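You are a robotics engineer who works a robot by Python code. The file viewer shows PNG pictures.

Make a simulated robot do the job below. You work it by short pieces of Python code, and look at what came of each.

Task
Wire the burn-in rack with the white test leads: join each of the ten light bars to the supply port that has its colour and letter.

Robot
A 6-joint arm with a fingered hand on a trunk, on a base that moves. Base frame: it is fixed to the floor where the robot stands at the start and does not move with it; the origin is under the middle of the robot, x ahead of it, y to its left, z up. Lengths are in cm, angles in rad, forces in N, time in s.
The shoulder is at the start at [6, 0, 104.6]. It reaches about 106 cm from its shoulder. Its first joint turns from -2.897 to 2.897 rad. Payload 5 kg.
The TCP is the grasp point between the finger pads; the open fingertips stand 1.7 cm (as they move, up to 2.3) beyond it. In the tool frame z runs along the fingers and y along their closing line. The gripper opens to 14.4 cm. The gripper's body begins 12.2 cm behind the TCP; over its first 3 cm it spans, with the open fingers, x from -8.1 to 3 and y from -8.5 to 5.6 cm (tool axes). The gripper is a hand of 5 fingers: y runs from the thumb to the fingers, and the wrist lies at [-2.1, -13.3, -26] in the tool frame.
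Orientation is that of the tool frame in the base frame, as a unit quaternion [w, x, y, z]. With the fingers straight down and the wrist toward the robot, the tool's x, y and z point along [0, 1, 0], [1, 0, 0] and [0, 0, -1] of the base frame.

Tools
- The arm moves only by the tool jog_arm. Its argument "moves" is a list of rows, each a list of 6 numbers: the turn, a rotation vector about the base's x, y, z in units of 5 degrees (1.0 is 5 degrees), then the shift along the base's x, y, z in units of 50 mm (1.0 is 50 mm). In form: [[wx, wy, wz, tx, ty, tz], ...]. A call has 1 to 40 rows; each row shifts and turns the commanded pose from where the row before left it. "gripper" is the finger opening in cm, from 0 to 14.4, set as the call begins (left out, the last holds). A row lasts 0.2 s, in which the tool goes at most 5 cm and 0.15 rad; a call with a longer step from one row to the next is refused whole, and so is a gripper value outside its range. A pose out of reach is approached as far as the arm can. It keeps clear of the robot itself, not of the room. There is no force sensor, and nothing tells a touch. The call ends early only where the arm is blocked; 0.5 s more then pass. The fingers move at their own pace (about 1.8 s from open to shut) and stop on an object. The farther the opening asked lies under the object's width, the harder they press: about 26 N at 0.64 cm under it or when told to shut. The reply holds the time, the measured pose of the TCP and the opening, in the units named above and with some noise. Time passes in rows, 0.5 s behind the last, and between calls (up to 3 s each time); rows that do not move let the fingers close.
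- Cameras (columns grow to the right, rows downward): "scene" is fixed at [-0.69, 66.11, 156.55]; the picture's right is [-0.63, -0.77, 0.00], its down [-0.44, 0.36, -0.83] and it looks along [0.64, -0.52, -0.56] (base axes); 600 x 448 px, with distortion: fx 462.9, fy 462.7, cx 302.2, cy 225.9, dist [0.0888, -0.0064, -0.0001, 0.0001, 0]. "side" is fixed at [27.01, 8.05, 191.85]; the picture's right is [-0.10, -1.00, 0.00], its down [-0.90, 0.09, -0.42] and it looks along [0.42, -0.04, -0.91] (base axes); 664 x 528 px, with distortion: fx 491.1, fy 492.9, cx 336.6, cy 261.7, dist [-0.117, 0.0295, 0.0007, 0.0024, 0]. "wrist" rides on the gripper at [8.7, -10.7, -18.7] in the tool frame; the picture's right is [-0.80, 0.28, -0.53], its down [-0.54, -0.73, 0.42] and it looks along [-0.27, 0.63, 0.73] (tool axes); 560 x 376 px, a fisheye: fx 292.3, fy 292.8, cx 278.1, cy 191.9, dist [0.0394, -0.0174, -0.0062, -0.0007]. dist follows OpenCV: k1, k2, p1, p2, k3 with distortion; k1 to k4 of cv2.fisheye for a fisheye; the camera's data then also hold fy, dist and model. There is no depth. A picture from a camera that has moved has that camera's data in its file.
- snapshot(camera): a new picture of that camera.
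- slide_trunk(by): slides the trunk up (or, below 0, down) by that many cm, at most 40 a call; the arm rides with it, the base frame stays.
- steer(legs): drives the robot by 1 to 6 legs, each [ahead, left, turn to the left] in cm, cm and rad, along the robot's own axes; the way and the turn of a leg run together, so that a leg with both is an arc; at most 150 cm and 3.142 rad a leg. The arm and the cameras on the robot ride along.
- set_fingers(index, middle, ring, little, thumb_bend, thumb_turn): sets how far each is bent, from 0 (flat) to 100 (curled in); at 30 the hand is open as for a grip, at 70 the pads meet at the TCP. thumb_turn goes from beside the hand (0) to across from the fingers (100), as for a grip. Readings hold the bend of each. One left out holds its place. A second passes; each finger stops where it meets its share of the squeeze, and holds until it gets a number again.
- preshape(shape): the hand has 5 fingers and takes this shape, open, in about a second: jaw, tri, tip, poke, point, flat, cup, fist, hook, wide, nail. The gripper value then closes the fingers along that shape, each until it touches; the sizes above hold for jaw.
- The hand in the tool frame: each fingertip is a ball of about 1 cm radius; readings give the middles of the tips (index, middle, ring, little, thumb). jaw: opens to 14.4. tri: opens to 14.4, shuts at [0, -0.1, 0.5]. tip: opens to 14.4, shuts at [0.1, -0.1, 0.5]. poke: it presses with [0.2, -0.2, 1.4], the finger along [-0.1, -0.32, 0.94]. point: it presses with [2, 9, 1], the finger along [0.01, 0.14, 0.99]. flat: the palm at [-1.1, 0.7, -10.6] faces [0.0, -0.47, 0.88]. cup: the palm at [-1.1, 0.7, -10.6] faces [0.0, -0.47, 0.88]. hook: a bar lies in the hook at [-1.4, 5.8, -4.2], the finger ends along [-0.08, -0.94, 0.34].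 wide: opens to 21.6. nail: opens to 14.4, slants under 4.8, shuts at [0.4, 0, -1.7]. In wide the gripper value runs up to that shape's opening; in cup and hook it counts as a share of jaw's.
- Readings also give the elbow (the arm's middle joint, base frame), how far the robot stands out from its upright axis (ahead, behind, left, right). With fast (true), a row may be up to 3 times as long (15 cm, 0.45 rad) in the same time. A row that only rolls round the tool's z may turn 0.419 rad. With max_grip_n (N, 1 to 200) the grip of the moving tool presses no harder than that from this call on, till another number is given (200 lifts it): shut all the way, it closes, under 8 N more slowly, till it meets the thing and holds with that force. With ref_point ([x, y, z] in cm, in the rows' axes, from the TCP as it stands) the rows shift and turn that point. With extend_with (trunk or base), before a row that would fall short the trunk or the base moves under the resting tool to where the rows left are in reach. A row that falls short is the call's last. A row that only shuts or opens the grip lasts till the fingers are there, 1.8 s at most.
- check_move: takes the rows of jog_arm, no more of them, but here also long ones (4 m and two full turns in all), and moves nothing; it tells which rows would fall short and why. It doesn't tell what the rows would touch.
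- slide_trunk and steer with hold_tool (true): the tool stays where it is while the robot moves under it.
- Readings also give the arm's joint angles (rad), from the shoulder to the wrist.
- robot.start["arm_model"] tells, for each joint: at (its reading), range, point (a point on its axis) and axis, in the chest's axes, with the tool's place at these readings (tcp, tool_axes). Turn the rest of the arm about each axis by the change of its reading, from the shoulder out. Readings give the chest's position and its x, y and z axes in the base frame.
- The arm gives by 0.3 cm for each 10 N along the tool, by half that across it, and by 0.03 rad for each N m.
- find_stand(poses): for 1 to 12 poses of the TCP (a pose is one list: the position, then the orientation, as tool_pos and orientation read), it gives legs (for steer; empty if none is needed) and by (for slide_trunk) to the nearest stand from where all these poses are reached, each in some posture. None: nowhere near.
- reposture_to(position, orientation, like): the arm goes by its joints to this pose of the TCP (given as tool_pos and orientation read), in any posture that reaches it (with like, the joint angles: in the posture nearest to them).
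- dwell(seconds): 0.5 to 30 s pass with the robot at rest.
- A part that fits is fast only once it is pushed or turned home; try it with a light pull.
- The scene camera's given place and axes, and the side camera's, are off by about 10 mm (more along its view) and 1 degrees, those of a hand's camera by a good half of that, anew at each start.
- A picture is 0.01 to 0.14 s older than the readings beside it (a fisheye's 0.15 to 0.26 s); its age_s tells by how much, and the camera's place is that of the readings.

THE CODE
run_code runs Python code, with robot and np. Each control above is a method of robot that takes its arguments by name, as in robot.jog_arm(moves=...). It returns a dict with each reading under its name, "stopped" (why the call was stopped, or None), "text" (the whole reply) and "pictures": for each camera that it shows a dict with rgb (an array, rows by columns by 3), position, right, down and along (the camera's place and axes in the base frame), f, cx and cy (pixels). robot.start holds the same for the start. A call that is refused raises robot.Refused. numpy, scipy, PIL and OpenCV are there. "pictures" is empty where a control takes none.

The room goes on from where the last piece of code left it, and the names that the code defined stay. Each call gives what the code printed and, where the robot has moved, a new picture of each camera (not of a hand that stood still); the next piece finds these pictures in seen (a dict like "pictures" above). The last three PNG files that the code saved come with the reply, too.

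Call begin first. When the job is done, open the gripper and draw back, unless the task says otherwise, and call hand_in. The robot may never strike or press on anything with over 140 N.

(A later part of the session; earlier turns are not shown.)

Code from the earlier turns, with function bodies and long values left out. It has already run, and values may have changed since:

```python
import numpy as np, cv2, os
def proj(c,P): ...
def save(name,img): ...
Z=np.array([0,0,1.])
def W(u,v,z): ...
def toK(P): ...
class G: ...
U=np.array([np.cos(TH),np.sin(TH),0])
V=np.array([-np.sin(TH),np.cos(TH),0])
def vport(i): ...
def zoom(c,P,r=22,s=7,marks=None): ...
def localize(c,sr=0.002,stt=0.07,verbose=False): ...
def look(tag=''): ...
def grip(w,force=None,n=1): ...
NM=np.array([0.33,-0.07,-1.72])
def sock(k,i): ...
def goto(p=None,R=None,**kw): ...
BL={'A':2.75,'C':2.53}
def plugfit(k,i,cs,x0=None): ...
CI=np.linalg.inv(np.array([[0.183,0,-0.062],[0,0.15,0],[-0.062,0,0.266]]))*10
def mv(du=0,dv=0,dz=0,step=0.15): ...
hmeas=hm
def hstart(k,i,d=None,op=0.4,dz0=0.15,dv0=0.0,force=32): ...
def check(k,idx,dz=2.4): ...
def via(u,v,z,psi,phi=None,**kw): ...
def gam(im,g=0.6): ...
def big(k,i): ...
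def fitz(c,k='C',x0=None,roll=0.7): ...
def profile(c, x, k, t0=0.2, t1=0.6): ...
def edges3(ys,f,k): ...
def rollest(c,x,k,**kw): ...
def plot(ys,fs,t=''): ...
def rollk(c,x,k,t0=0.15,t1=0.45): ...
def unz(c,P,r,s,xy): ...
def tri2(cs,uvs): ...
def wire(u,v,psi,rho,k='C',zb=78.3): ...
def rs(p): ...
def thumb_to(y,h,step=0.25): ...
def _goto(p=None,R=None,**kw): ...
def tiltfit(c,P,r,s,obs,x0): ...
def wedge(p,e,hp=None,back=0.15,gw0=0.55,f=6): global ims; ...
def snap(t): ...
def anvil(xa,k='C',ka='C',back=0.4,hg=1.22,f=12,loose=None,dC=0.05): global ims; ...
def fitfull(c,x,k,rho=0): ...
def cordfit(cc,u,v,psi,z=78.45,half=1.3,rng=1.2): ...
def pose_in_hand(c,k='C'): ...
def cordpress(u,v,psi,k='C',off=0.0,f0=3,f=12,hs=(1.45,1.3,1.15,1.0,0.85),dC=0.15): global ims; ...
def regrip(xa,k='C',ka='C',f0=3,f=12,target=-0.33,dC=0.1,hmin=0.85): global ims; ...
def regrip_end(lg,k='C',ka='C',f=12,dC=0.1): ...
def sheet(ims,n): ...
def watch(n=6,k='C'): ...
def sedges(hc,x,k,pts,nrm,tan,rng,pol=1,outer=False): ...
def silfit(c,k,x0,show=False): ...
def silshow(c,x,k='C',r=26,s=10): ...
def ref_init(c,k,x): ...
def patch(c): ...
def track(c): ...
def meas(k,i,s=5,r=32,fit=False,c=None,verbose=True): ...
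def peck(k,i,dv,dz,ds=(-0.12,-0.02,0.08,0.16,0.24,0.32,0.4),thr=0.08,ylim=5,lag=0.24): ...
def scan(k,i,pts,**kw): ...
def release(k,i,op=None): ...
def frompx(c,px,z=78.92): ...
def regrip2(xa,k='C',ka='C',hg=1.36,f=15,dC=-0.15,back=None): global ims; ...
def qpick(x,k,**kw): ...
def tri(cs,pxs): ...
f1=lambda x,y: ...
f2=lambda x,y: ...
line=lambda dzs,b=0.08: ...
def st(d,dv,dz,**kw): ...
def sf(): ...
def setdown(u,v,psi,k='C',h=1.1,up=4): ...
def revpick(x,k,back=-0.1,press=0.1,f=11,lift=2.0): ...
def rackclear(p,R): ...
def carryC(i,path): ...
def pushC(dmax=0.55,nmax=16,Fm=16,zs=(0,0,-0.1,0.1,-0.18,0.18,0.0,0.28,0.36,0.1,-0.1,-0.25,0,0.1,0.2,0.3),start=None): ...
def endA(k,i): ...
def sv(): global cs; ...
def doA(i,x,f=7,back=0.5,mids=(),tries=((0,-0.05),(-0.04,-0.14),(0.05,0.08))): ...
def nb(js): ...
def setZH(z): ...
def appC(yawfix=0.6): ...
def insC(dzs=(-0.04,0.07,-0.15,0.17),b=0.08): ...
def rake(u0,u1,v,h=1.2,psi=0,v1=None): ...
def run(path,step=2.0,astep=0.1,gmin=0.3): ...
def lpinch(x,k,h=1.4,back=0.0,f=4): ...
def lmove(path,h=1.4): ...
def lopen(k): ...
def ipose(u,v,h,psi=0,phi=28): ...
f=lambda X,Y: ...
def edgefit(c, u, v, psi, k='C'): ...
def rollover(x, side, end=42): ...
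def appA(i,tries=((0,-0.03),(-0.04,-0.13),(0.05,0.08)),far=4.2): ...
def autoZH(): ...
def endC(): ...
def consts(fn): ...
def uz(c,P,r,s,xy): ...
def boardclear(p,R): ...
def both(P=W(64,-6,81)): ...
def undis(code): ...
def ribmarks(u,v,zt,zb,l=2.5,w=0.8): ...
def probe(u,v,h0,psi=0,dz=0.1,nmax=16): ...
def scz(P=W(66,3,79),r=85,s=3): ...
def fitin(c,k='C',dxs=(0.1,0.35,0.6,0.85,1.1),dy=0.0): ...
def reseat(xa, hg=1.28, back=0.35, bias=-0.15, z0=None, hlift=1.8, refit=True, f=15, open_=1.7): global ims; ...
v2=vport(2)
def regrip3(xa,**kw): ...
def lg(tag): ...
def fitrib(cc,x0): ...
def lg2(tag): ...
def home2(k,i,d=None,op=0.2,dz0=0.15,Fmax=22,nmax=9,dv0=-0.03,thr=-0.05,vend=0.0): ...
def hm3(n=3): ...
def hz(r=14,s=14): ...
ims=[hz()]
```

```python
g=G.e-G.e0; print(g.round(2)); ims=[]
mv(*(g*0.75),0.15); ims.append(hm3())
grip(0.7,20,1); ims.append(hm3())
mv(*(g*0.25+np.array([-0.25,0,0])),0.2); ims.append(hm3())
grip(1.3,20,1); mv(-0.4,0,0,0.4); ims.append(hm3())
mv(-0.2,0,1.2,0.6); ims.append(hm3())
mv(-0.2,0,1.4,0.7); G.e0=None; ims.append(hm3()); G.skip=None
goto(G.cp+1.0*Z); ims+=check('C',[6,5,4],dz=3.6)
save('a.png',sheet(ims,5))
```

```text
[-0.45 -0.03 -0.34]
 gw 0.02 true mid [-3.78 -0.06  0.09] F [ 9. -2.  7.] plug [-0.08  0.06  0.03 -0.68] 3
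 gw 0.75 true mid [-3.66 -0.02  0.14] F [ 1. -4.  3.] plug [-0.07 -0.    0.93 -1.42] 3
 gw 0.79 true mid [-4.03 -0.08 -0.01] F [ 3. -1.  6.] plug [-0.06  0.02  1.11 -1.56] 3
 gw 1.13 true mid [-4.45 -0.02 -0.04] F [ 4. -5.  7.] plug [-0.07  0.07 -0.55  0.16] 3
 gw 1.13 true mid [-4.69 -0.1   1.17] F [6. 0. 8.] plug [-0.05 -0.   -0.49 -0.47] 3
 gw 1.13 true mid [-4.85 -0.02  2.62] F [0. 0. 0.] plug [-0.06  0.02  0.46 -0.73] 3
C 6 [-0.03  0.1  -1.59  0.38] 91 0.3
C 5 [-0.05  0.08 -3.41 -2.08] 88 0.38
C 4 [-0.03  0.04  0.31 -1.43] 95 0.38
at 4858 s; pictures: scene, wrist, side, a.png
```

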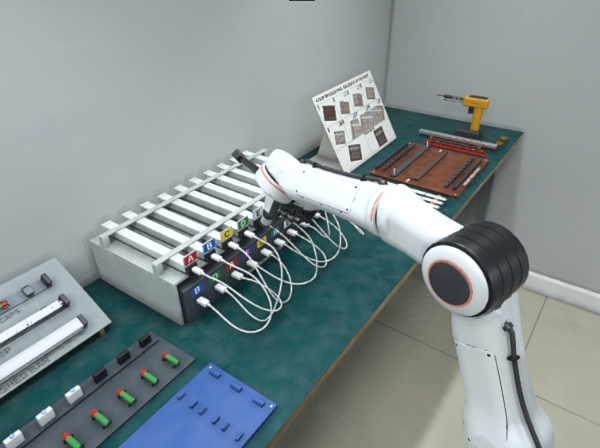

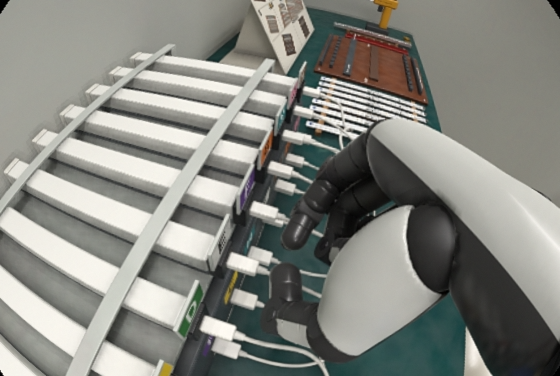

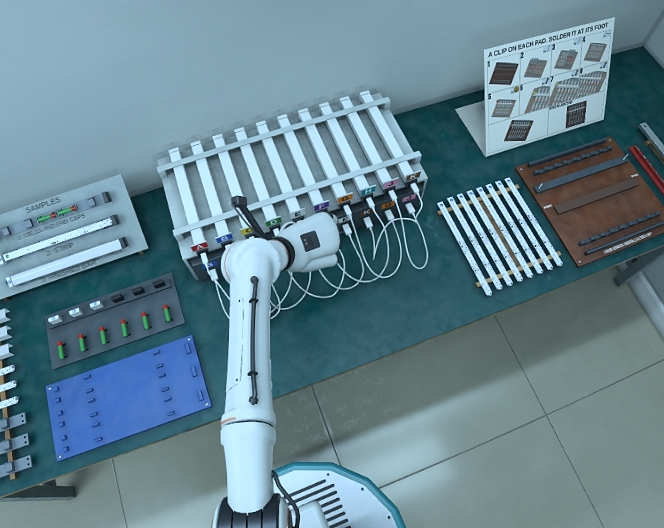

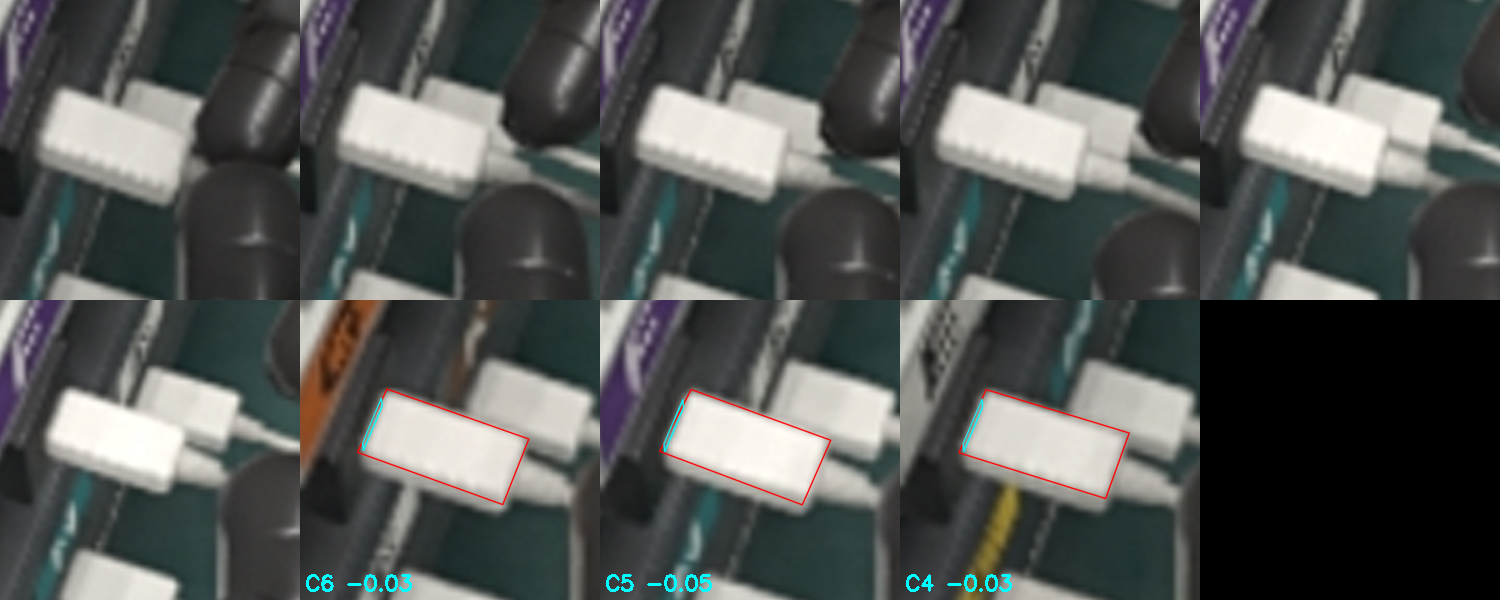

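```python
def sweep(idx,du=4.2,dz=4.0,nf=3):
    rec=[]; G.views={}
    for i in idx:
        s=sock('C',0); via(s[0]-du,vport(i),s[2]+dz,0,step=2); robot.dwell(seconds=0.6)
        cs=[localize(look()) for _ in range(nf)]; G.views[i]=cs
        for f,c in enumerate(cs):
            for k,js in (('C',(i-1,i,i+1)),('A',(i-1,i,i+1))):
                for j in js:
                    if j!=int(j) or not 0<=j<=9: continue
                    y,d,n,mad=plugfit(k,int(j),[c]); rec.append((i,f,k,int(j),d,n,mad))
    return rec
G.rec=sweep([4,5,6,7,8,9])
via(79,vport(9),97.5,0,step=2); via(79,vport(3),97.5,0,step=3)
v2=G.views; G.rec+=sweep([3,2,1,0]); G.views.update(v2)
for k in 'CA':
    for j in range(10):
        print(k,j,' | '.join('%+d: '%(j-i)+' '.join('%.2f/%.0f(%d)'%(r[4][0],r[4][3],r[5]) for r in G.rec if r[2]==k and r[3]==j and r[0]==i) for i in (j-1,j,j+1) if 0<=i<=9))
```

```text
Traceback (most recent call last):
  File "code487", line 12, in <module>
    G.rec=sweep([4,5,6,7,8,9])
          ~~~~~^^^^^^^^^^^^^^^
  File "code487", line 5, in sweep
    cs=[localize(look()) for _ in range(nf)]; G.views[i]=cs
                 ~~~~^^
  File "code17", line 37, in look
    c['id']=len(G.views); G.views.append(c); return c
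                          ^^^^^^^^^^^^^^
AttributeError: 'dict' object has no attribute 'append'
at 4859 s; pictures: scene, wrist, side
```

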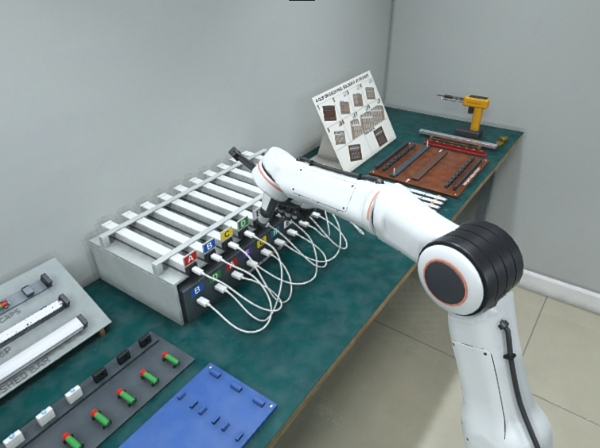

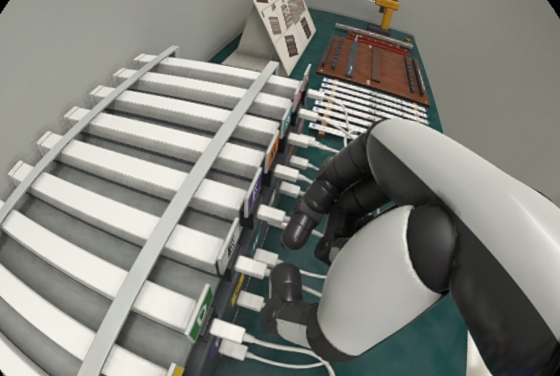

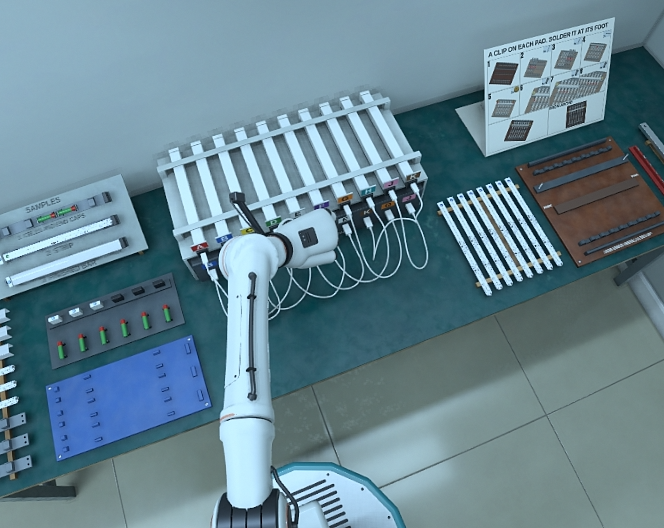

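```python
G.views=[]; G.sw={}
def sweep(idx,du=4.7,dz=4.0,nf=3):
    rec=[]
    for i in idx:
        s=sock('C',0); via(s[0]-du,vport(i),s[2]+dz,0,step=2); robot.dwell(seconds=0.6)
        cs=[localize(look()) for _ in range(nf)]; G.sw[i]=cs
        for f,c in enumerate(cs):
            for k,js in (('C',(i-1,i,i+1)),('A',(i-1,i,i+1))):
                for j in js:
                    if j!=int(j) or not 0<=j<=9: continue
                    y,d,n,mad=plugfit(k,int(j),[c]); rec.append((i,f,k,int(j),d,n,mad))
    return rec
G.rec=sweep([4,5,6,7,8,9])
via(79,vport(9),97.5,0,step=2); via(79,vport(3),97.5,0,step=3)
G.rec+=sweep([3,2,1,0])
def table():
  for k in 'CA':
    for j in range(10):
        print(k,j,' | '.join('%+d: '%(j-i)+' '.join('%.2f/%.0f(%d)'%(r[4][0],r[4][3],r[5]) for r in G.rec if r[2]==k and r[3]==j and r[0]==i) for i in (j-1,j,j+1) if 0<=i<=9))
table()
```

```text
C 0 +0: 0.02/-2(44) 0.02/-2(45) 0.02/-2(46) | -1: -0.04/0(47) -0.04/0(45) -0.04/0(47)
C 1 +1: -0.00/2(48) -0.00/2(48) -0.01/2(48) | +0: -0.07/3(47) -0.07/3(47) -0.07/3(47) | -1: -0.08/3(48) -0.08/3(48) -0.09/3(48)
C 2 +1: -0.03/-1(48) -0.03/-1(48) -0.02/-1(48) | +0: -0.03/-2(46) -0.03/-2(47) -0.03/-2(43) | -1: -0.08/0(46) -0.08/0(47) -0.08/0(46)
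C 3 +1: -0.07/-0(47) -0.06/-0(48) -0.07/-0(48) | +0: -0.07/-1(45) -0.08/-1(48) -0.08/-1(47) | -1: -0.09/1(48) -0.10/1(48) -0.10/1(48)
C 4 +1: -0.02/1(48) -0.03/0(48) -0.03/0(48) | +0: -0.04/2(46) -0.04/2(45) -0.04/2(46) | -1: -0.04/1(47) -0.04/1(47) -0.04/1(46)
C 5 +1: -0.04/-0(48) -0.05/-0(48) -0.05/-0(47) | +0: -0.04/-2(46) -0.04/-3(44) -0.05/-3(44) | -1: -0.08/0(46) -0.08/0(45) -0.07/0(45)
C 6 +1: -0.03/-0(48) -0.03/-0(48) -0.03/-0(48) | +0: -0.04/1(48) -0.05/1(48) -0.04/0(48) | -1: 0.15/1(44) 0.15/1(46) 0.15/1(46)
C 7 +1: -0.03/1(48) -0.04/1(48) -0.03/1(48) | +0: 0.19/-2(44) 0.19/-1(44) 0.19/-2(42) | -1: -0.05/1(48) -0.06/1(48) -0.06/1(48)
C 8 +1: 0.17/-0(47) 0.17/-0(47) 0.17/-0(46) | +0: -0.07/-2(45) -0.07/-1(45) -0.07/-1(45) | -1: -0.08/1(45) -0.09/1(46) -0.09/1(46)
C 9 +1: -0.07/1(48) -0.06/1(48) -0.06/1(47) | +0: -0.07/1(48) -0.07/1(48) -0.07/1(48)
A 0 +0: 0.01/1(35) 0.01/1(34) 0.01/1(33) | -1: -0.05/0(46) -0.05/0(47) -0.05/0(46)
A 1 +1: 0.00/-0(47) 0.00/-0(47) 0.00/-0(47) | +0: -0.05/0(34) -0.04/0(34) -0.04/0(34) | -1: -0.05/1(47) -0.05/1(47) -0.05/1(47)
A 2 +1: -0.04/2(41) -0.04/3(41) -0.04/3(40) | +0: -0.04/2(36) -0.04/2(40) -0.04/2(37) | -1: -0.09/2(40) -0.10/3(39) -0.09/3(39)
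A 3 +1: -0.03/-0(47) -0.03/-0(46) -0.04/-0(47) | +0: -0.06/1(37) -0.07/1(36) -0.07/1(37) | -1: -0.07/0(45) -0.07/0(44) -0.07/0(43)
A 4 +1: -0.05/0(45) -0.06/0(45) -0.05/0(45) | +0: -0.04/1(34) -0.04/1(35) -0.04/1(35) | -1: -0.05/0(39) -0.05/0(39) -0.05/0(39)
A 5 +1: -0.03/-0(40) -0.04/-1(41) -0.04/-0(40) | +0: -0.04/0(37) -0.04/0(37) -0.04/0(35) | -1: -0.05/-0(39) -0.06/-0(40) -0.05/-0(40)
A 6 +1: -0.03/1(45) -0.04/1(46) -0.04/1(46) | +0: -0.03/1(38) -0.03/1(38) -0.03/1(38) | -1: 0.15/0(39) 0.15/0(38) 0.15/0(38)
A 7 +1: -0.06/-2(41) -0.06/-2(40) -0.06/-2(41) | +0: 0.14/-3(37) 0.14/-3(37) 0.14/-3(36) | -1: -0.12/-2(46) -0.13/-2(45) -0.13/-2(46)
A 8 +1: 0.19/1(47) 0.19/1(47) 0.19/1(44) | +0: -0.09/0(37) -0.09/0(38) -0.09/0(39) | -1: -0.10/1(46) -0.10/0(43) -0.10/1(46)
A 9 +1: -0.10/1(47) -0.09/1(47) -0.10/2(47) | +0: -0.11/2(40) -0.11/2(40) -0.11/2(40)
at 4879 s; pictures: scene, wrist, side
```

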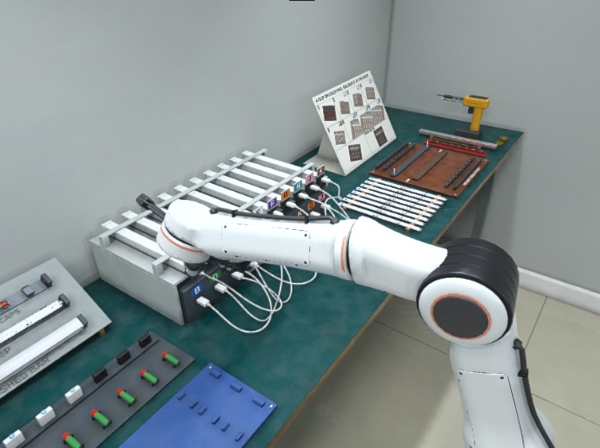

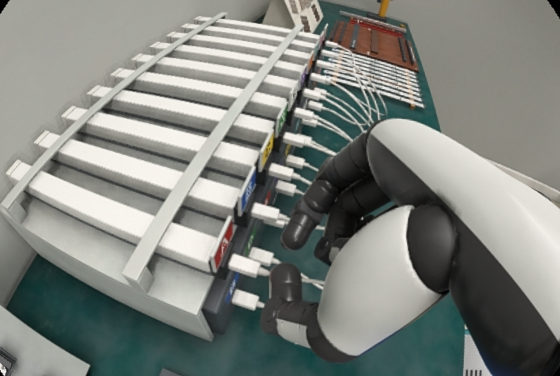

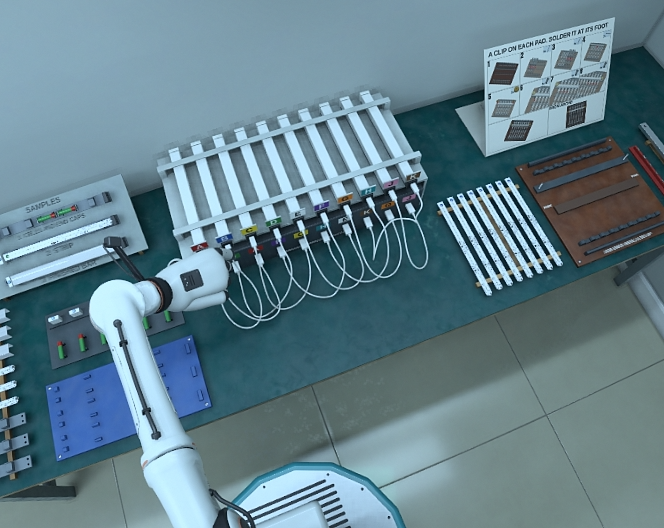

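```python
def solve(rec):
    A=[];b=[]
    for i,f,k,j,d,n,mad in rec:
        r=np.zeros(20+10+6); r[(0 if k=='C' else 10)+j]=1; r[20+i]=1; r[30+(0 if k=='C' else 3)+j-i+1]=1; A.append(r); b.append(d[0])
    for i in range(10):
        r=np.zeros(36); r[20+i]=0.05 if i in (0,7) else 0.5; A.append(r); b.append(0)
    for q in range(6):
        r=np.zeros(36); r[30+q]=0.5; A.append(r); b.append(0)
    x=np.linalg.lstsq(np.array(A),np.array(b),rcond=None)[0]; print('upper',x[:10].round(3)); print('lower',x[10:20].round(3)); print('view',x[20:30].round(3),x[30:].round(3),'rms',np.std(np.array(A)@x-b).round(3)); return x
np.set_printoptions(precision=3,linewidth=200)
x=solve(G.rec)
def mouth(k,j,i):
    ims=[]
    for c in G.sw[i]:
        y,d,n,mad=plugfit(k,j,[G.sw[i][0]]); ims.append(zoom(c,W(*y[:3])+0.9*U,16,10).astype(float))
    im=gam(np.mean(ims,0).astype(np.uint8),0.7).copy(); cv2.putText(im,'%s%d'%(k,j),(5,310),0,0.8,(0,255,255),2); return im
save('a.png',sheet([mouth('C',j,min(j+1,9)) for j in range(10)],5))
save('b.png',sheet([mouth('A',j,j) for j in range(10)],5))
```

```text
upper [-0.031 -0.071 -0.045 -0.078 -0.035 -0.062 -0.057 -0.043 -0.064 -0.068]
lower [-0.038 -0.049 -0.058 -0.055 -0.045 -0.049 -0.052 -0.091 -0.068 -0.105]
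view [ 0.045  0.003  0.008 -0.013 -0.001  0.01   0.009  0.228 -0.011 -0.008] [-0.017  0.005  0.012 -0.017  0.003  0.014] rms 0.007
at 4879 s; pictures: a.png, b.png
```

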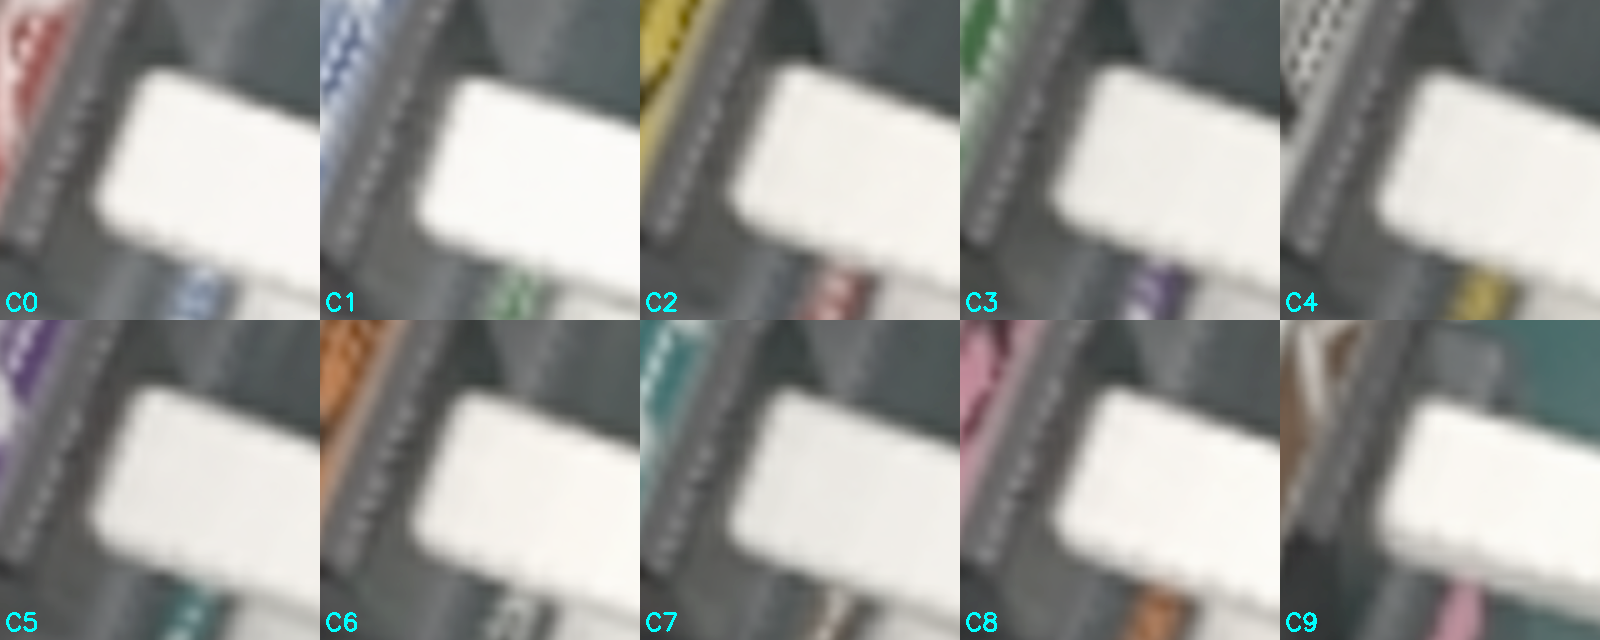

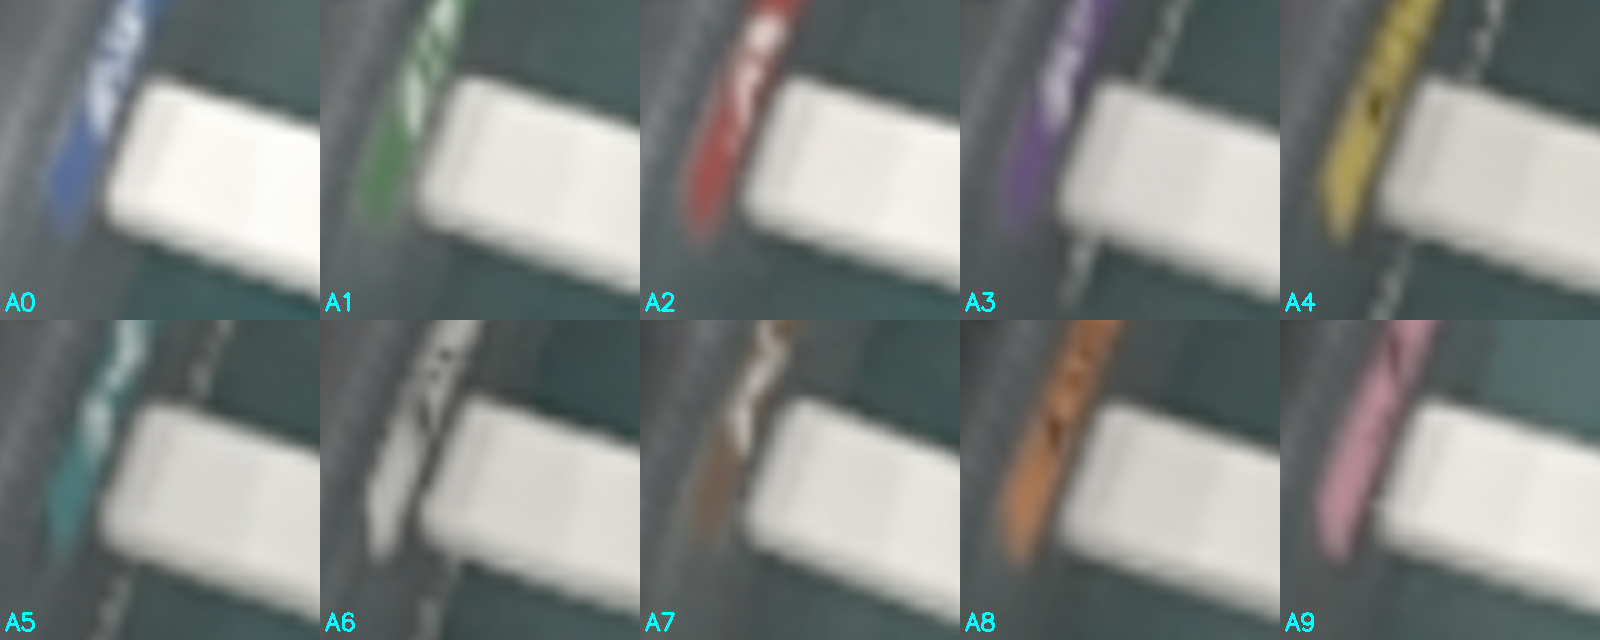

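```python
from scipy.ndimage import map_coordinates, gaussian_filter1d
def prof(c,P0,dirn,along,ts,ss):
    g=cv2.cvtColor(c['rgb'],cv2.COLOR_RGB2GRAY).astype(float)
    P=np.array([[P0+t*dirn+s*along for t in ts] for s in ss]); uv=proj(c,P.reshape(-1,3))
    return map_coordinates(g,[uv[:,1],uv[:,0]],order=3).reshape(len(ss),len(ts)).mean(0)
import matplotlib
matplotlib.use('Agg'); import matplotlib.pyplot as plt
ts=np.arange(-0.6,1.2,0.01); fig,ax=plt.subplots(2,1,figsize=(15,10))
for j in range(9):
    i=j+1; p=np.mean([prof(c,W(*sock('C',j))+0.31*Z,U,V,ts,np.linspace(-0.4,0.4,17)) for c in G.sw[i]],0)
    hi=p[:25].mean(); lo=p[75:85].mean(); e=ts[np.argmax(p<(hi+lo)/2)]
    ax[0].plot(ts-e,p/hi,label='C%d'%j); ax[1].plot(ts-e,p/hi,label='C%d'%j); print(j,round(e,3))
ax[1].set_ylim(0.1,0.5); ax[1].set_xlim(0,1.0); ax[0].legend(); plt.tight_layout(); plt.savefig('p.png',dpi=100)
```

```text
Traceback (most recent call last):
  File "code490", line 6, in <module>
    import matplotlib
ModuleNotFoundError: No module named 'matplotlib'
at 4879 s; pictures: none, as the robot has not moved
```

```python
ts=np.arange(-0.6,1.2,0.01); im=np.full((900,1500,3),255,np.uint8); cols=[(255,0,0),(0,0,255),(200,180,0),(0,160,0),(120,120,120),(140,0,200),(255,130,0),(0,170,170),(255,100,180)]
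PR=[]
for j in range(9):
    i=j+1; p=np.mean([prof(c,W(*sock('C',j))+0.31*Z,U,V,ts,np.linspace(-0.4,0.4,17)) for c in G.sw[i]],0)
    hi=p[:25].mean(); lo=p[75:85].mean(); q=np.argmax(p<(hi+lo)/2); e=np.interp((hi+lo)/2,[p[q],p[q-1]],[ts[q],ts[q-1]]); PR.append((ts-e,p/hi))
    m=(ts-e>0.25)&(ts-e<0.75); pk=(ts-e)[m][np.argmax(p[m])]
    pts=np.c_[(ts-e+0.1)*1300,880-(p/hi-0.1)*1800].astype(np.int32); cv2.polylines(im,[pts],False,cols[j],2); cv2.putText(im,'C%d'%j,(1400,30+30*j),0,0.9,cols[j],2); print(j,round(e,3),round(pk,2))
for t in np.arange(0,1.01,0.1): cv2.line(im,(int((t+0.1)*1300),860),(int((t+0.1)*1300),900),(0,0,0),1)
save('p.png',im)
```

```text
0 -0.041 0.7
1 -0.077 0.75
2 -0.072 0.74
3 -0.095 0.75
4 -0.044 0.73
5 -0.075 0.75
6 0.119 0.73
7 -0.057 0.75
8 -0.083 0.73
at 4879 s; pictures: p.png
```

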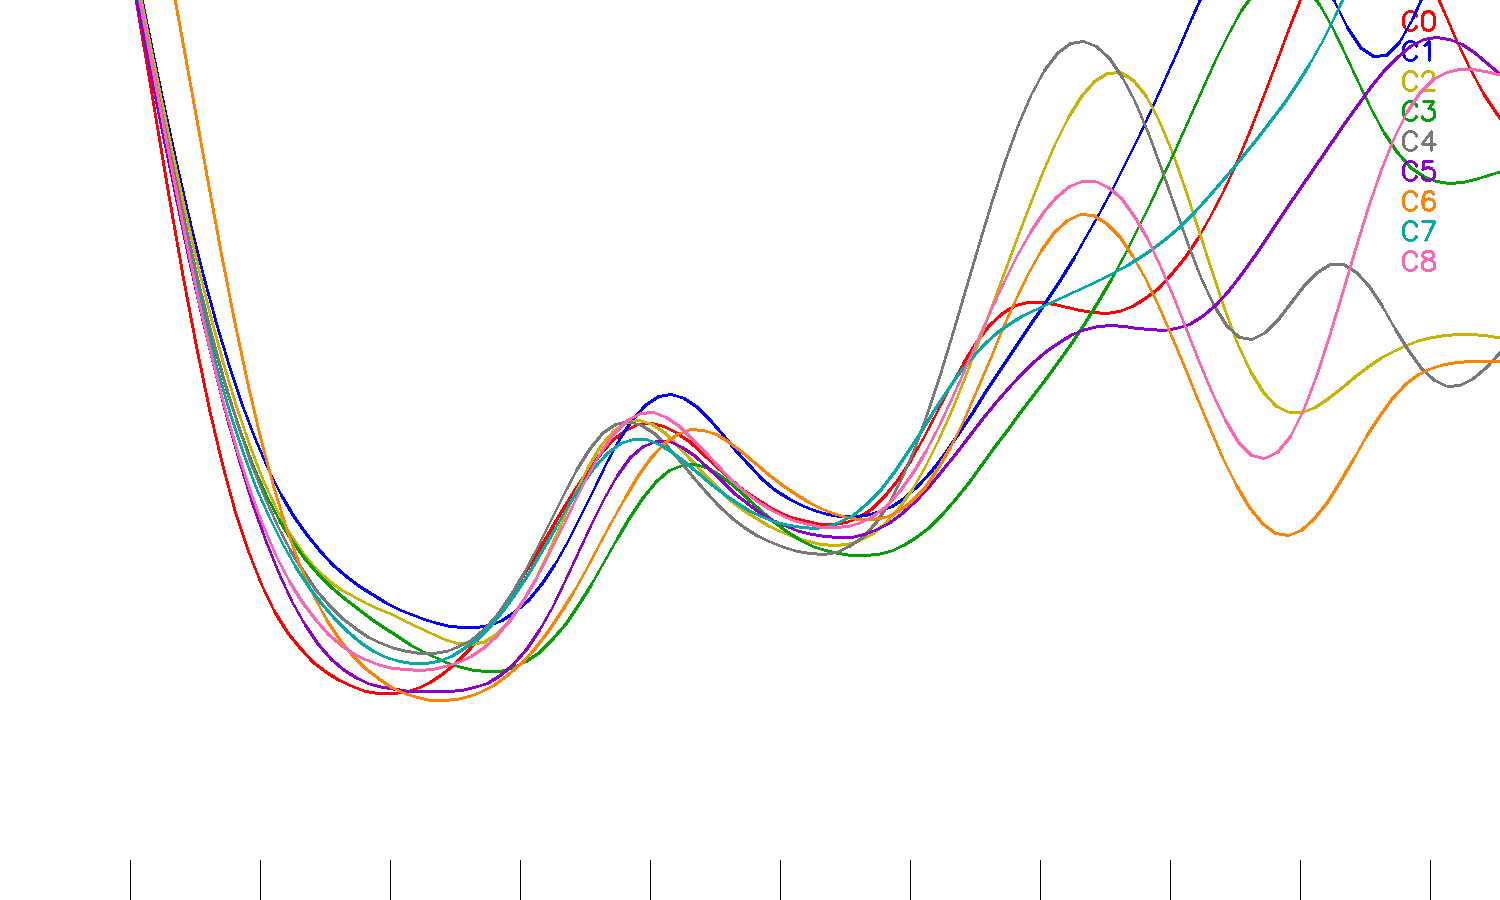

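```python
G.known={('C',j):x[j] for j in range(10)}; G.known.update({('A',j):x[10+j] for j in range(10)})
def dm(n=2,tag=''):
    k,i=G.hk; out=[]
    for _ in range(n):
        c=localize(look()); refs=[]
        for kk,j in [('C',i-1),('C',i+1),('A',i),('A',i-1),('C',i+2)]:
            if 0<=j<=9 and (kk,j)!=(k,i):
                y,d,nn,mad=plugfit(kk,j,[c])
                if nn>=33: refs.append(d[0]-G.known[kk,j])
        b=np.median(refs); y0=G.y.copy(); y0[0]=sock(k,i)[0]-BL[k]/2-0.06+b
        y,d,nn,mad=plugfit(k,i,[c],x0=y0); e=toK(c['Tp']-c['cp']); e[0]-=b; d[0]-=b; out.append(np.r_[d,e,b,np.std(refs)])
    o=np.mean(out,0); G.d=o[:6]; G.e=o[6:9]; G.c=c; G.F=-CI@(G.e-G.e0) if G.e0 is not None else np.zeros(3); m=toK(G.cp+G.cR@NM)-sock(k,i)
    print(tag,'gw',c['gw'],'mid',(m+G.e).round(2),'F',G.F.round(0),'plug %.3f v %.2f yaw %.1f'%(G.d[0],G.d[1],G.d[3]),'bias %.2f sd %.2f'%(o[9],o[10]))
    return cv2.resize(zoom(c,W(*sock(k,i))-2*U,36,4),(300,300))
ims=check('C',[1,2,3],dz=3.8)[-1:]
hstart('C',3,G.chk['C',3],op=0.2,dz0=0.1,dv0=-0.03); G.e0=None; ims.append(dm(3)); G.e0=G.e.copy()
for a in [(0.2,0,0),(0.2,0,0),(0.15,0,0),(0.1,0,0)]:
    if G.F[0]>18: break
    mv(*a,0.25); ims.append(dm())
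save('a.png',sheet(ims,5))
```

```text
C 1 [-0.07 -0.03  2.5  -0.59] 89 0.16
C 2 [-0.05  0.08 -1.47  0.98] 91 0.25
C 3 [-0.08  0.04 -1.05  0.47] 95 0.43
 gw 0.04 mid [-3.76 -0.04  0.14] off [-0.24 -0.06 -0.1 ] F [0. 0. 0.] plug [-0.09  0.    0.5  -0.2 ] 45
 gw 0.04 mid [-3.99 -0.1   0.02] F [0. 0. 0.] plug -0.074 v 0.01 yaw 0.6 bias -0.01 sd 0.02
 gw 0.04 mid [-3.94 -0.07  0.01] F [ 9. -3.  3.] plug -0.086 v 0.03 yaw 0.2 bias -0.00 sd 0.02
 gw 0.04 mid [-3.95 -0.12 -0.  ] F [22.  1.  6.] plug -0.075 v 0.02 yaw 0.7 bias -0.03 sd 0.01
at 4889 s; pictures: scene, wrist, side, a.png
```

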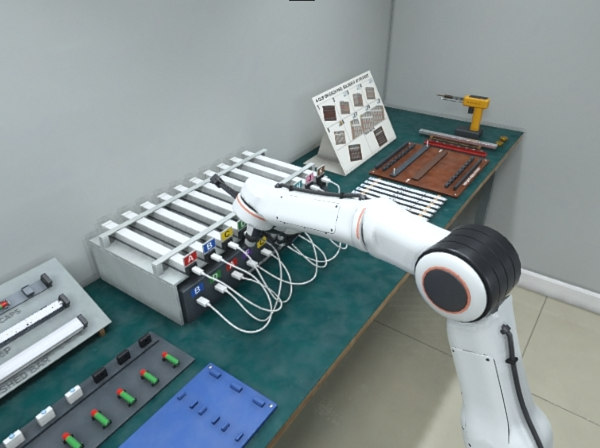

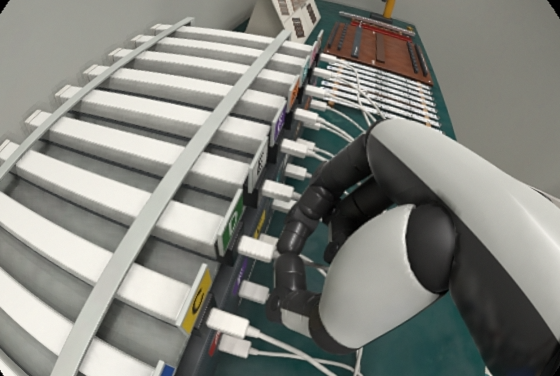

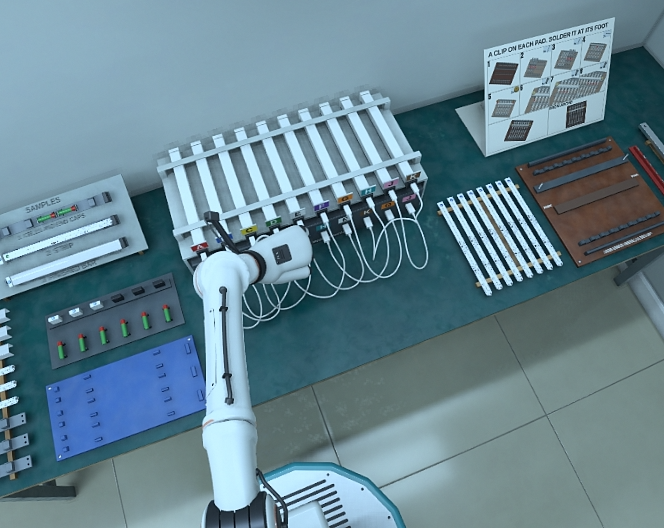

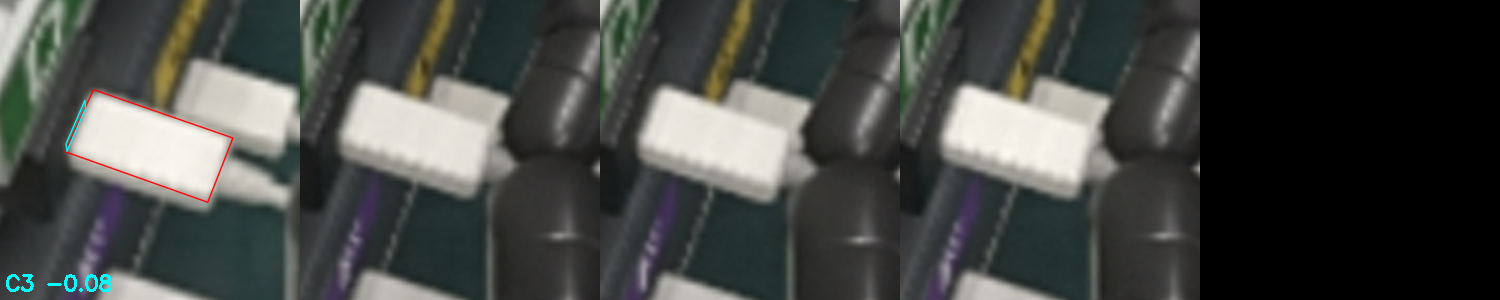

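```python
ims=[]
for a in [(0.05,0,0.15),(0,0,-0.2),(0.05,0,-0.15),(0.05,0,-0.15),(0,0,0.3),(0,0.12,0),(0,0.1,0),(0,-0.22,0),(0,-0.12,0),(0,0.15,0)]:
    if G.F[0]>28: a=(0,)+a[1:]
    mv(*a,0.25); ims.append(dm(2,str(a)))
    if G.d[0]>-0.05: break
save('a.png',sheet(ims,5))
```

```text
(0.05, 0, 0.15) gw 0.04 mid [-3.89 -0.12  0.21] F [21.  1.  3.] plug -0.038 v -0.07 yaw 1.1 bias 0.01 sd 0.02
at 4889 s; pictures: scene, wrist, side, a.png
```

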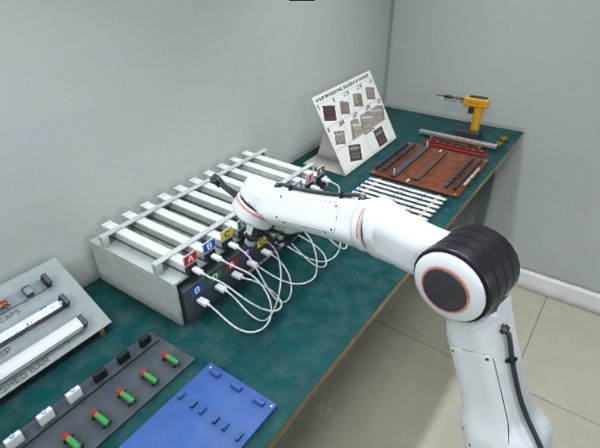

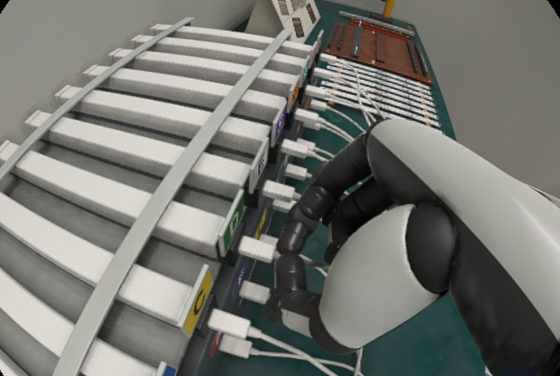

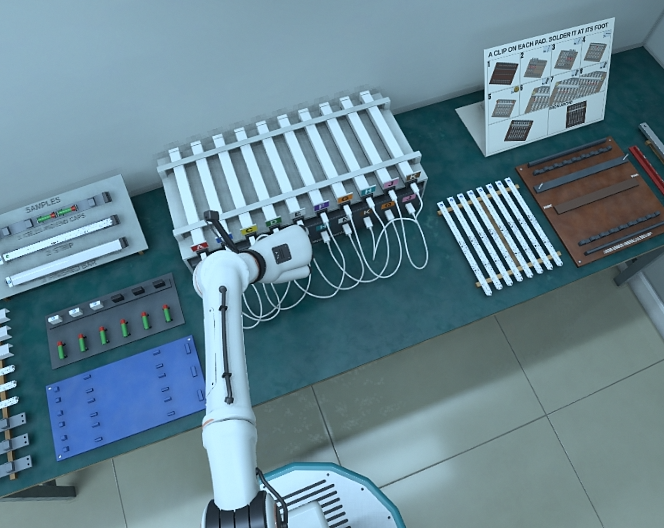

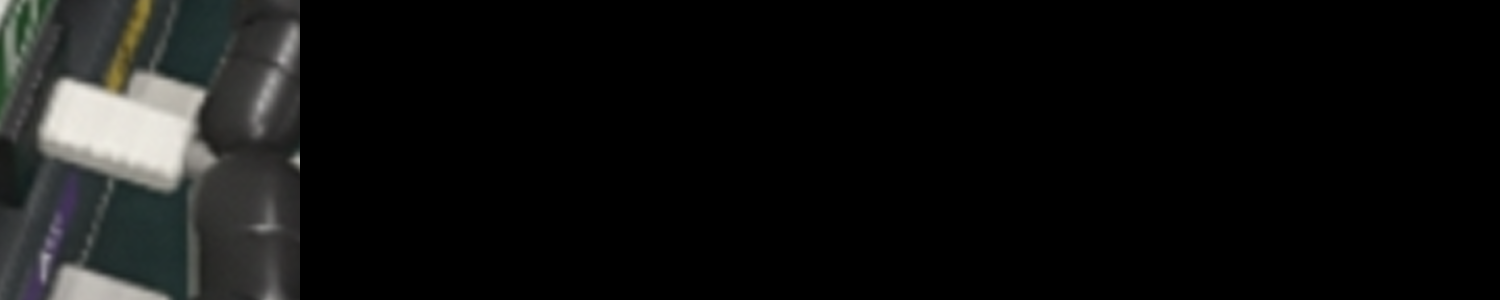

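```python
ims=[dm(3,'again')]
for a in [(0.03,0,0.1),(0,0,-0.15),(0.03,0,-0.15),(0.0,0,-0.12),(0,0,0.27),(0,0.12,0),(0,0.08,0),(0,-0.2,0),(0,-0.1,0),(0,0.15,0)]:
    if G.F[0]>28: a=(0,)+a[1:]
    mv(*a,0.25); ims.append(dm(2,str(a)))
save('a.png',sheet(ims,5))
```

```text
again gw 0.04 mid [-3.89 -0.12  0.2 ] F [21.  1.  4.] plug -0.040 v -0.06 yaw 1.0 bias 0.01 sd 0.02
(0.03, 0, 0.1) gw 0.04 mid [-3.87 -0.13  0.19] F [23.  2.  8.] plug -0.033 v -0.05 yaw 2.0 bias -0.03 sd 0.01
(0, 0, -0.15) gw 0.04 mid [-3.87 -0.14  0.14] F [21.  2.  4.] plug -0.041 v -0.02 yaw 2.0 bias -0.01 sd 0.01
(0.03, 0, -0.15) gw 0.04 mid [-3.84 -0.12 -0.04] F [22.  1.  6.] plug -0.041 v 0.05 yaw 1.6 bias -0.01 sd 0.01
(0.0, 0, -0.12) gw 0.04 mid [-3.83 -0.11 -0.01] F [19.  0. -1.] plug -0.032 v 0.01 yaw -0.1 bias -0.02 sd 0.02
(0, 0, 0.27) gw 0.04 mid [-3.77 -0.05  0.07] F [18. -4.  6.] plug -0.046 v 0.07 yaw 0.3 bias 0.20 sd 0.01
(0, 0.12, 0) gw 0.04 mid [-3.77  0.15  0.04] F [18. -9.  8.] plug -0.059 v 4.47 yaw 0.5 bias -0.07 sd 0.01
(0, 0.08, 0) gw 0.04 mid [-3.77  0.18  0.04] F [18. -6.  7.] plug -0.038 v 0.28 yaw -0.7 bias -0.07 sd 0.00
(0, -0.2, 0) gw 0.04 mid [-3.77  0.01  0.07] F [18. -8.  6.] plug -0.046 v 0.07 yaw -0.3 bias 0.03 sd 0.02
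(0, -0.1, 0) gw 0.04 mid [-3.77 -0.06  0.03] F [19. -9.  8.] plug -0.049 v 0.05 yaw 1.4 bias -0.01 sd 0.01
(0, 0.15, 0) gw 0.04 mid [-3.77 -0.02  0.08] F [18. -2.  6.] plug -0.043 v 0.11 yaw 1.2 bias 0.08 sd 0.01
at 4894 s; pictures: scene, wrist, side, a.png
```

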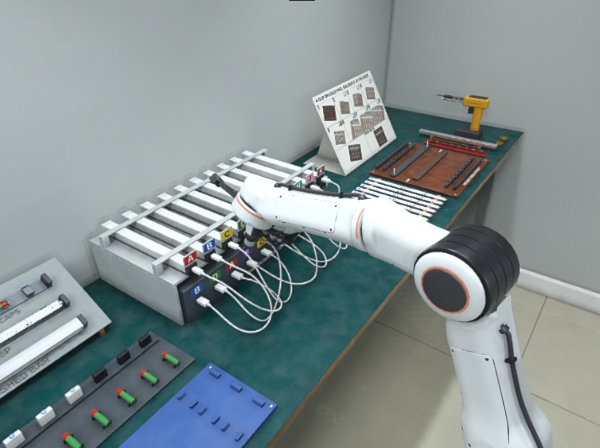

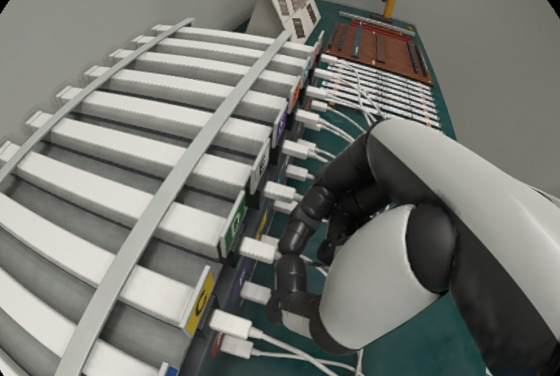

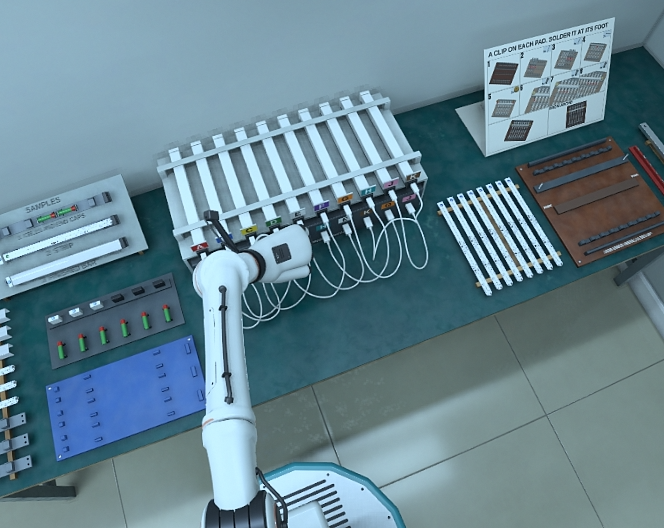

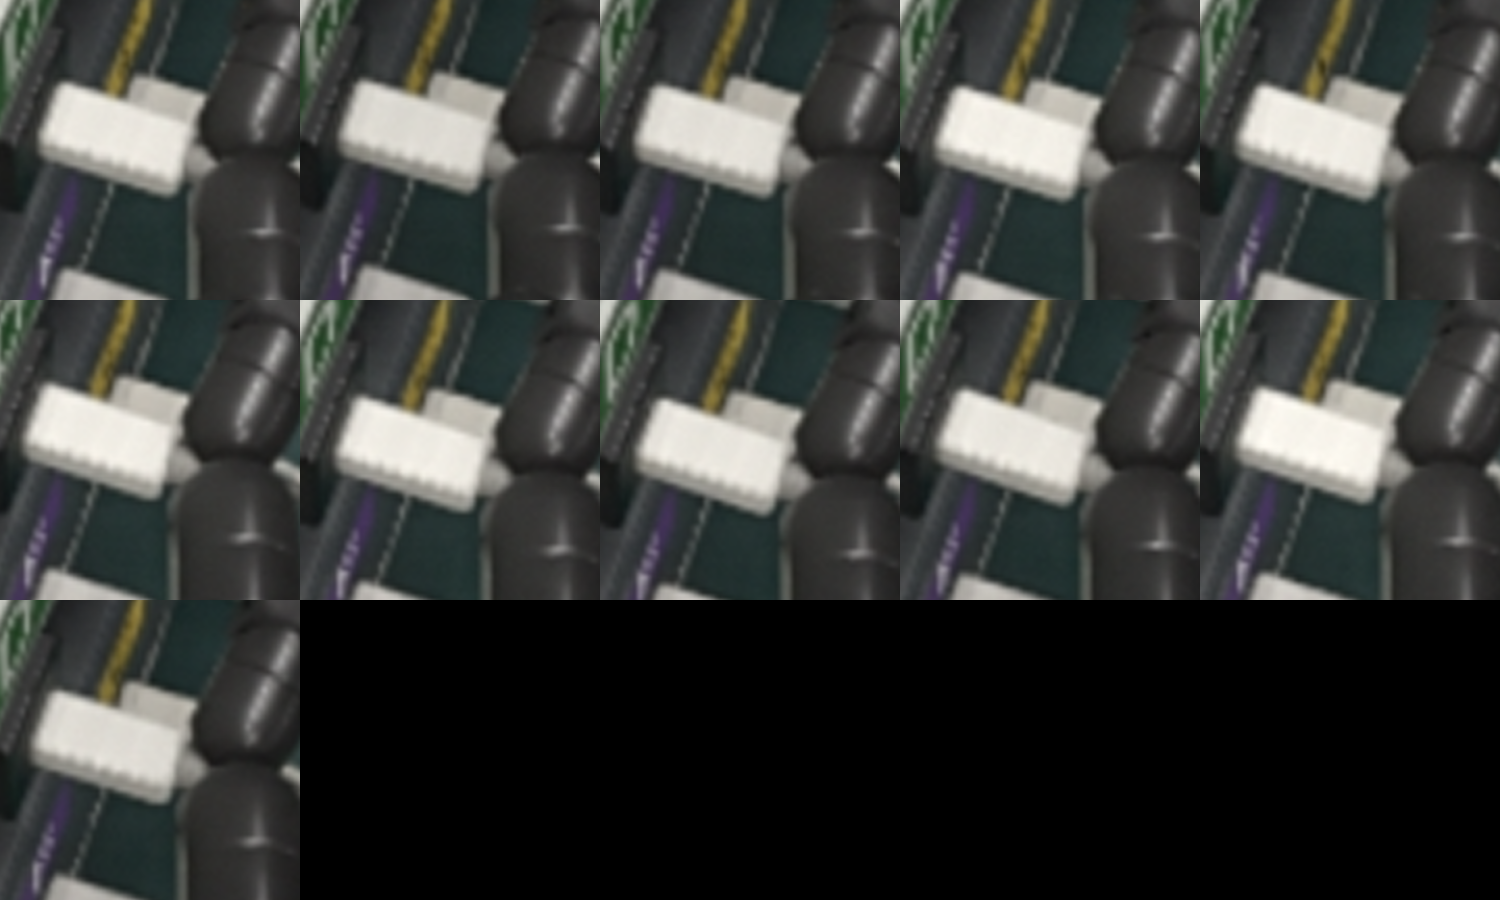

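```python
def letgo():
    g=G.e-G.e0; g=np.clip(g,[-0.6,-0.1,-0.3],[0,0.1,0.1]); mv(g[0]*0.7,g[1]*0.4,g[2]*0.6,0.15); grip(0.7,20,1); mv(g[0]*0.3-0.25,0,0,0.2); grip(1.3,20,1); mv(-0.4,0,0,0.4); mv(-0.2,0,1.2,0.6); mv(-0.2,0,1.4,0.7)
    G.e0=None; im=dm(2,'free'); G.known[G.hk]=G.d[0]; G.skip=None; goto(G.cp+1.0*Z); return im
def press(i,seq,Fm=20):
    ims=check('C',[i],dz=3.8)
    hstart('C',i,G.chk['C',i],op=0.2,dz0=0.1,dv0=-0.03); G.e0=None; ims.append(dm(3)); G.e0=G.e.copy()
    for it in range(6):
        if G.F[0]>Fm-3: break
        mv(0.2 if G.F[0]<9 else 0.11,0,0,0.25); im=dm()
    ims.append(im)
    for a in seq:
        if G.F[0]>Fm+4: a=(0,)+a[1:]
        mv(*a,0.25); im=dm(2,str(a))
    ims.append(im); return ims
ims=[letgo()]
check('C',[2],dz=3.8)
ims+=press(1,[(0.03,0.1,0.0),(0.03,0.08,0.12),(0.03,0.0,0.08),(0,0,-0.17)])
save('a.png',sheet(ims,5))
```

```text
free gw 1.24 mid [-4.64  0.05  2.7 ] F [0. 0. 0.] plug -0.034 v 0.03 yaw 1.3 bias -0.02 sd 0.02
C 2 [-0.04  0.09 -1.63 -0.  ] 91 0.27
C 1 [-0.08 -0.05  3.24  0.13] 92 0.2
 gw 0.0 mid [-3.89 -0.13  0.17] off [-0.07 -0.07 -0.11] F [0. 0. 0.] plug [-0.08 -0.03  2.19 -0.47] 43
 gw 0.0 mid [-3.94 -0.2   0.06] F [0. 0. 0.] plug -0.066 v -0.03 yaw 2.1 bias -0.02 sd 0.01
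 gw 0.0 mid [-3.92 -0.18  0.16] F [ 9. -1. -2.] plug -0.053 v -0.05 yaw 1.7 bias -0.02 sd 0.01
 gw 0.0 mid [-3.88 -0.12  0.2 ] F [13. -5. -2.] plug -0.054 v -0.04 yaw 1.0 bias -0.01 sd 0.01
 gw 0.0 mid [-3.82 -0.15  0.17] F [16. -3. -0.] plug -0.055 v -0.03 yaw 1.4 bias -0.02 sd 0.01
 gw 0.0 mid [-3.78 -0.15  0.05] F [22. -3.  5.] plug -0.059 v 0.02 yaw 1.1 bias -0.02 sd 0.02
(0.03, 0.1, 0.0) gw 0.0 mid [-3.78 -0.13  0.16] F [22.  2.  1.] plug -0.062 v -0.03 yaw 0.9 bias 0.20 sd 0.02
(0.03, 0.08, 0.12) gw 0.0 mid [-3.76 -0.08  0.15] F [25.  4.  7.] plug -0.041 v -0.00 yaw 0.4 bias -0.00 sd 0.01
(0, 0.0, 0.08) gw 0.0 mid [-3.77 -0.03  0.26] F [25.  1.  6.] plug -0.035 v -0.03 yaw -0.2 bias 0.01 sd 0.02
(0, 0, -0.17) gw 0.0 mid [-3.75 -0.03  0.16] F [23.  1.  3.] plug -0.035 v 0.05 yaw -0.2 bias 0.00 sd 0.01
at 4911 s; pictures: scene, wrist, side, a.png
```

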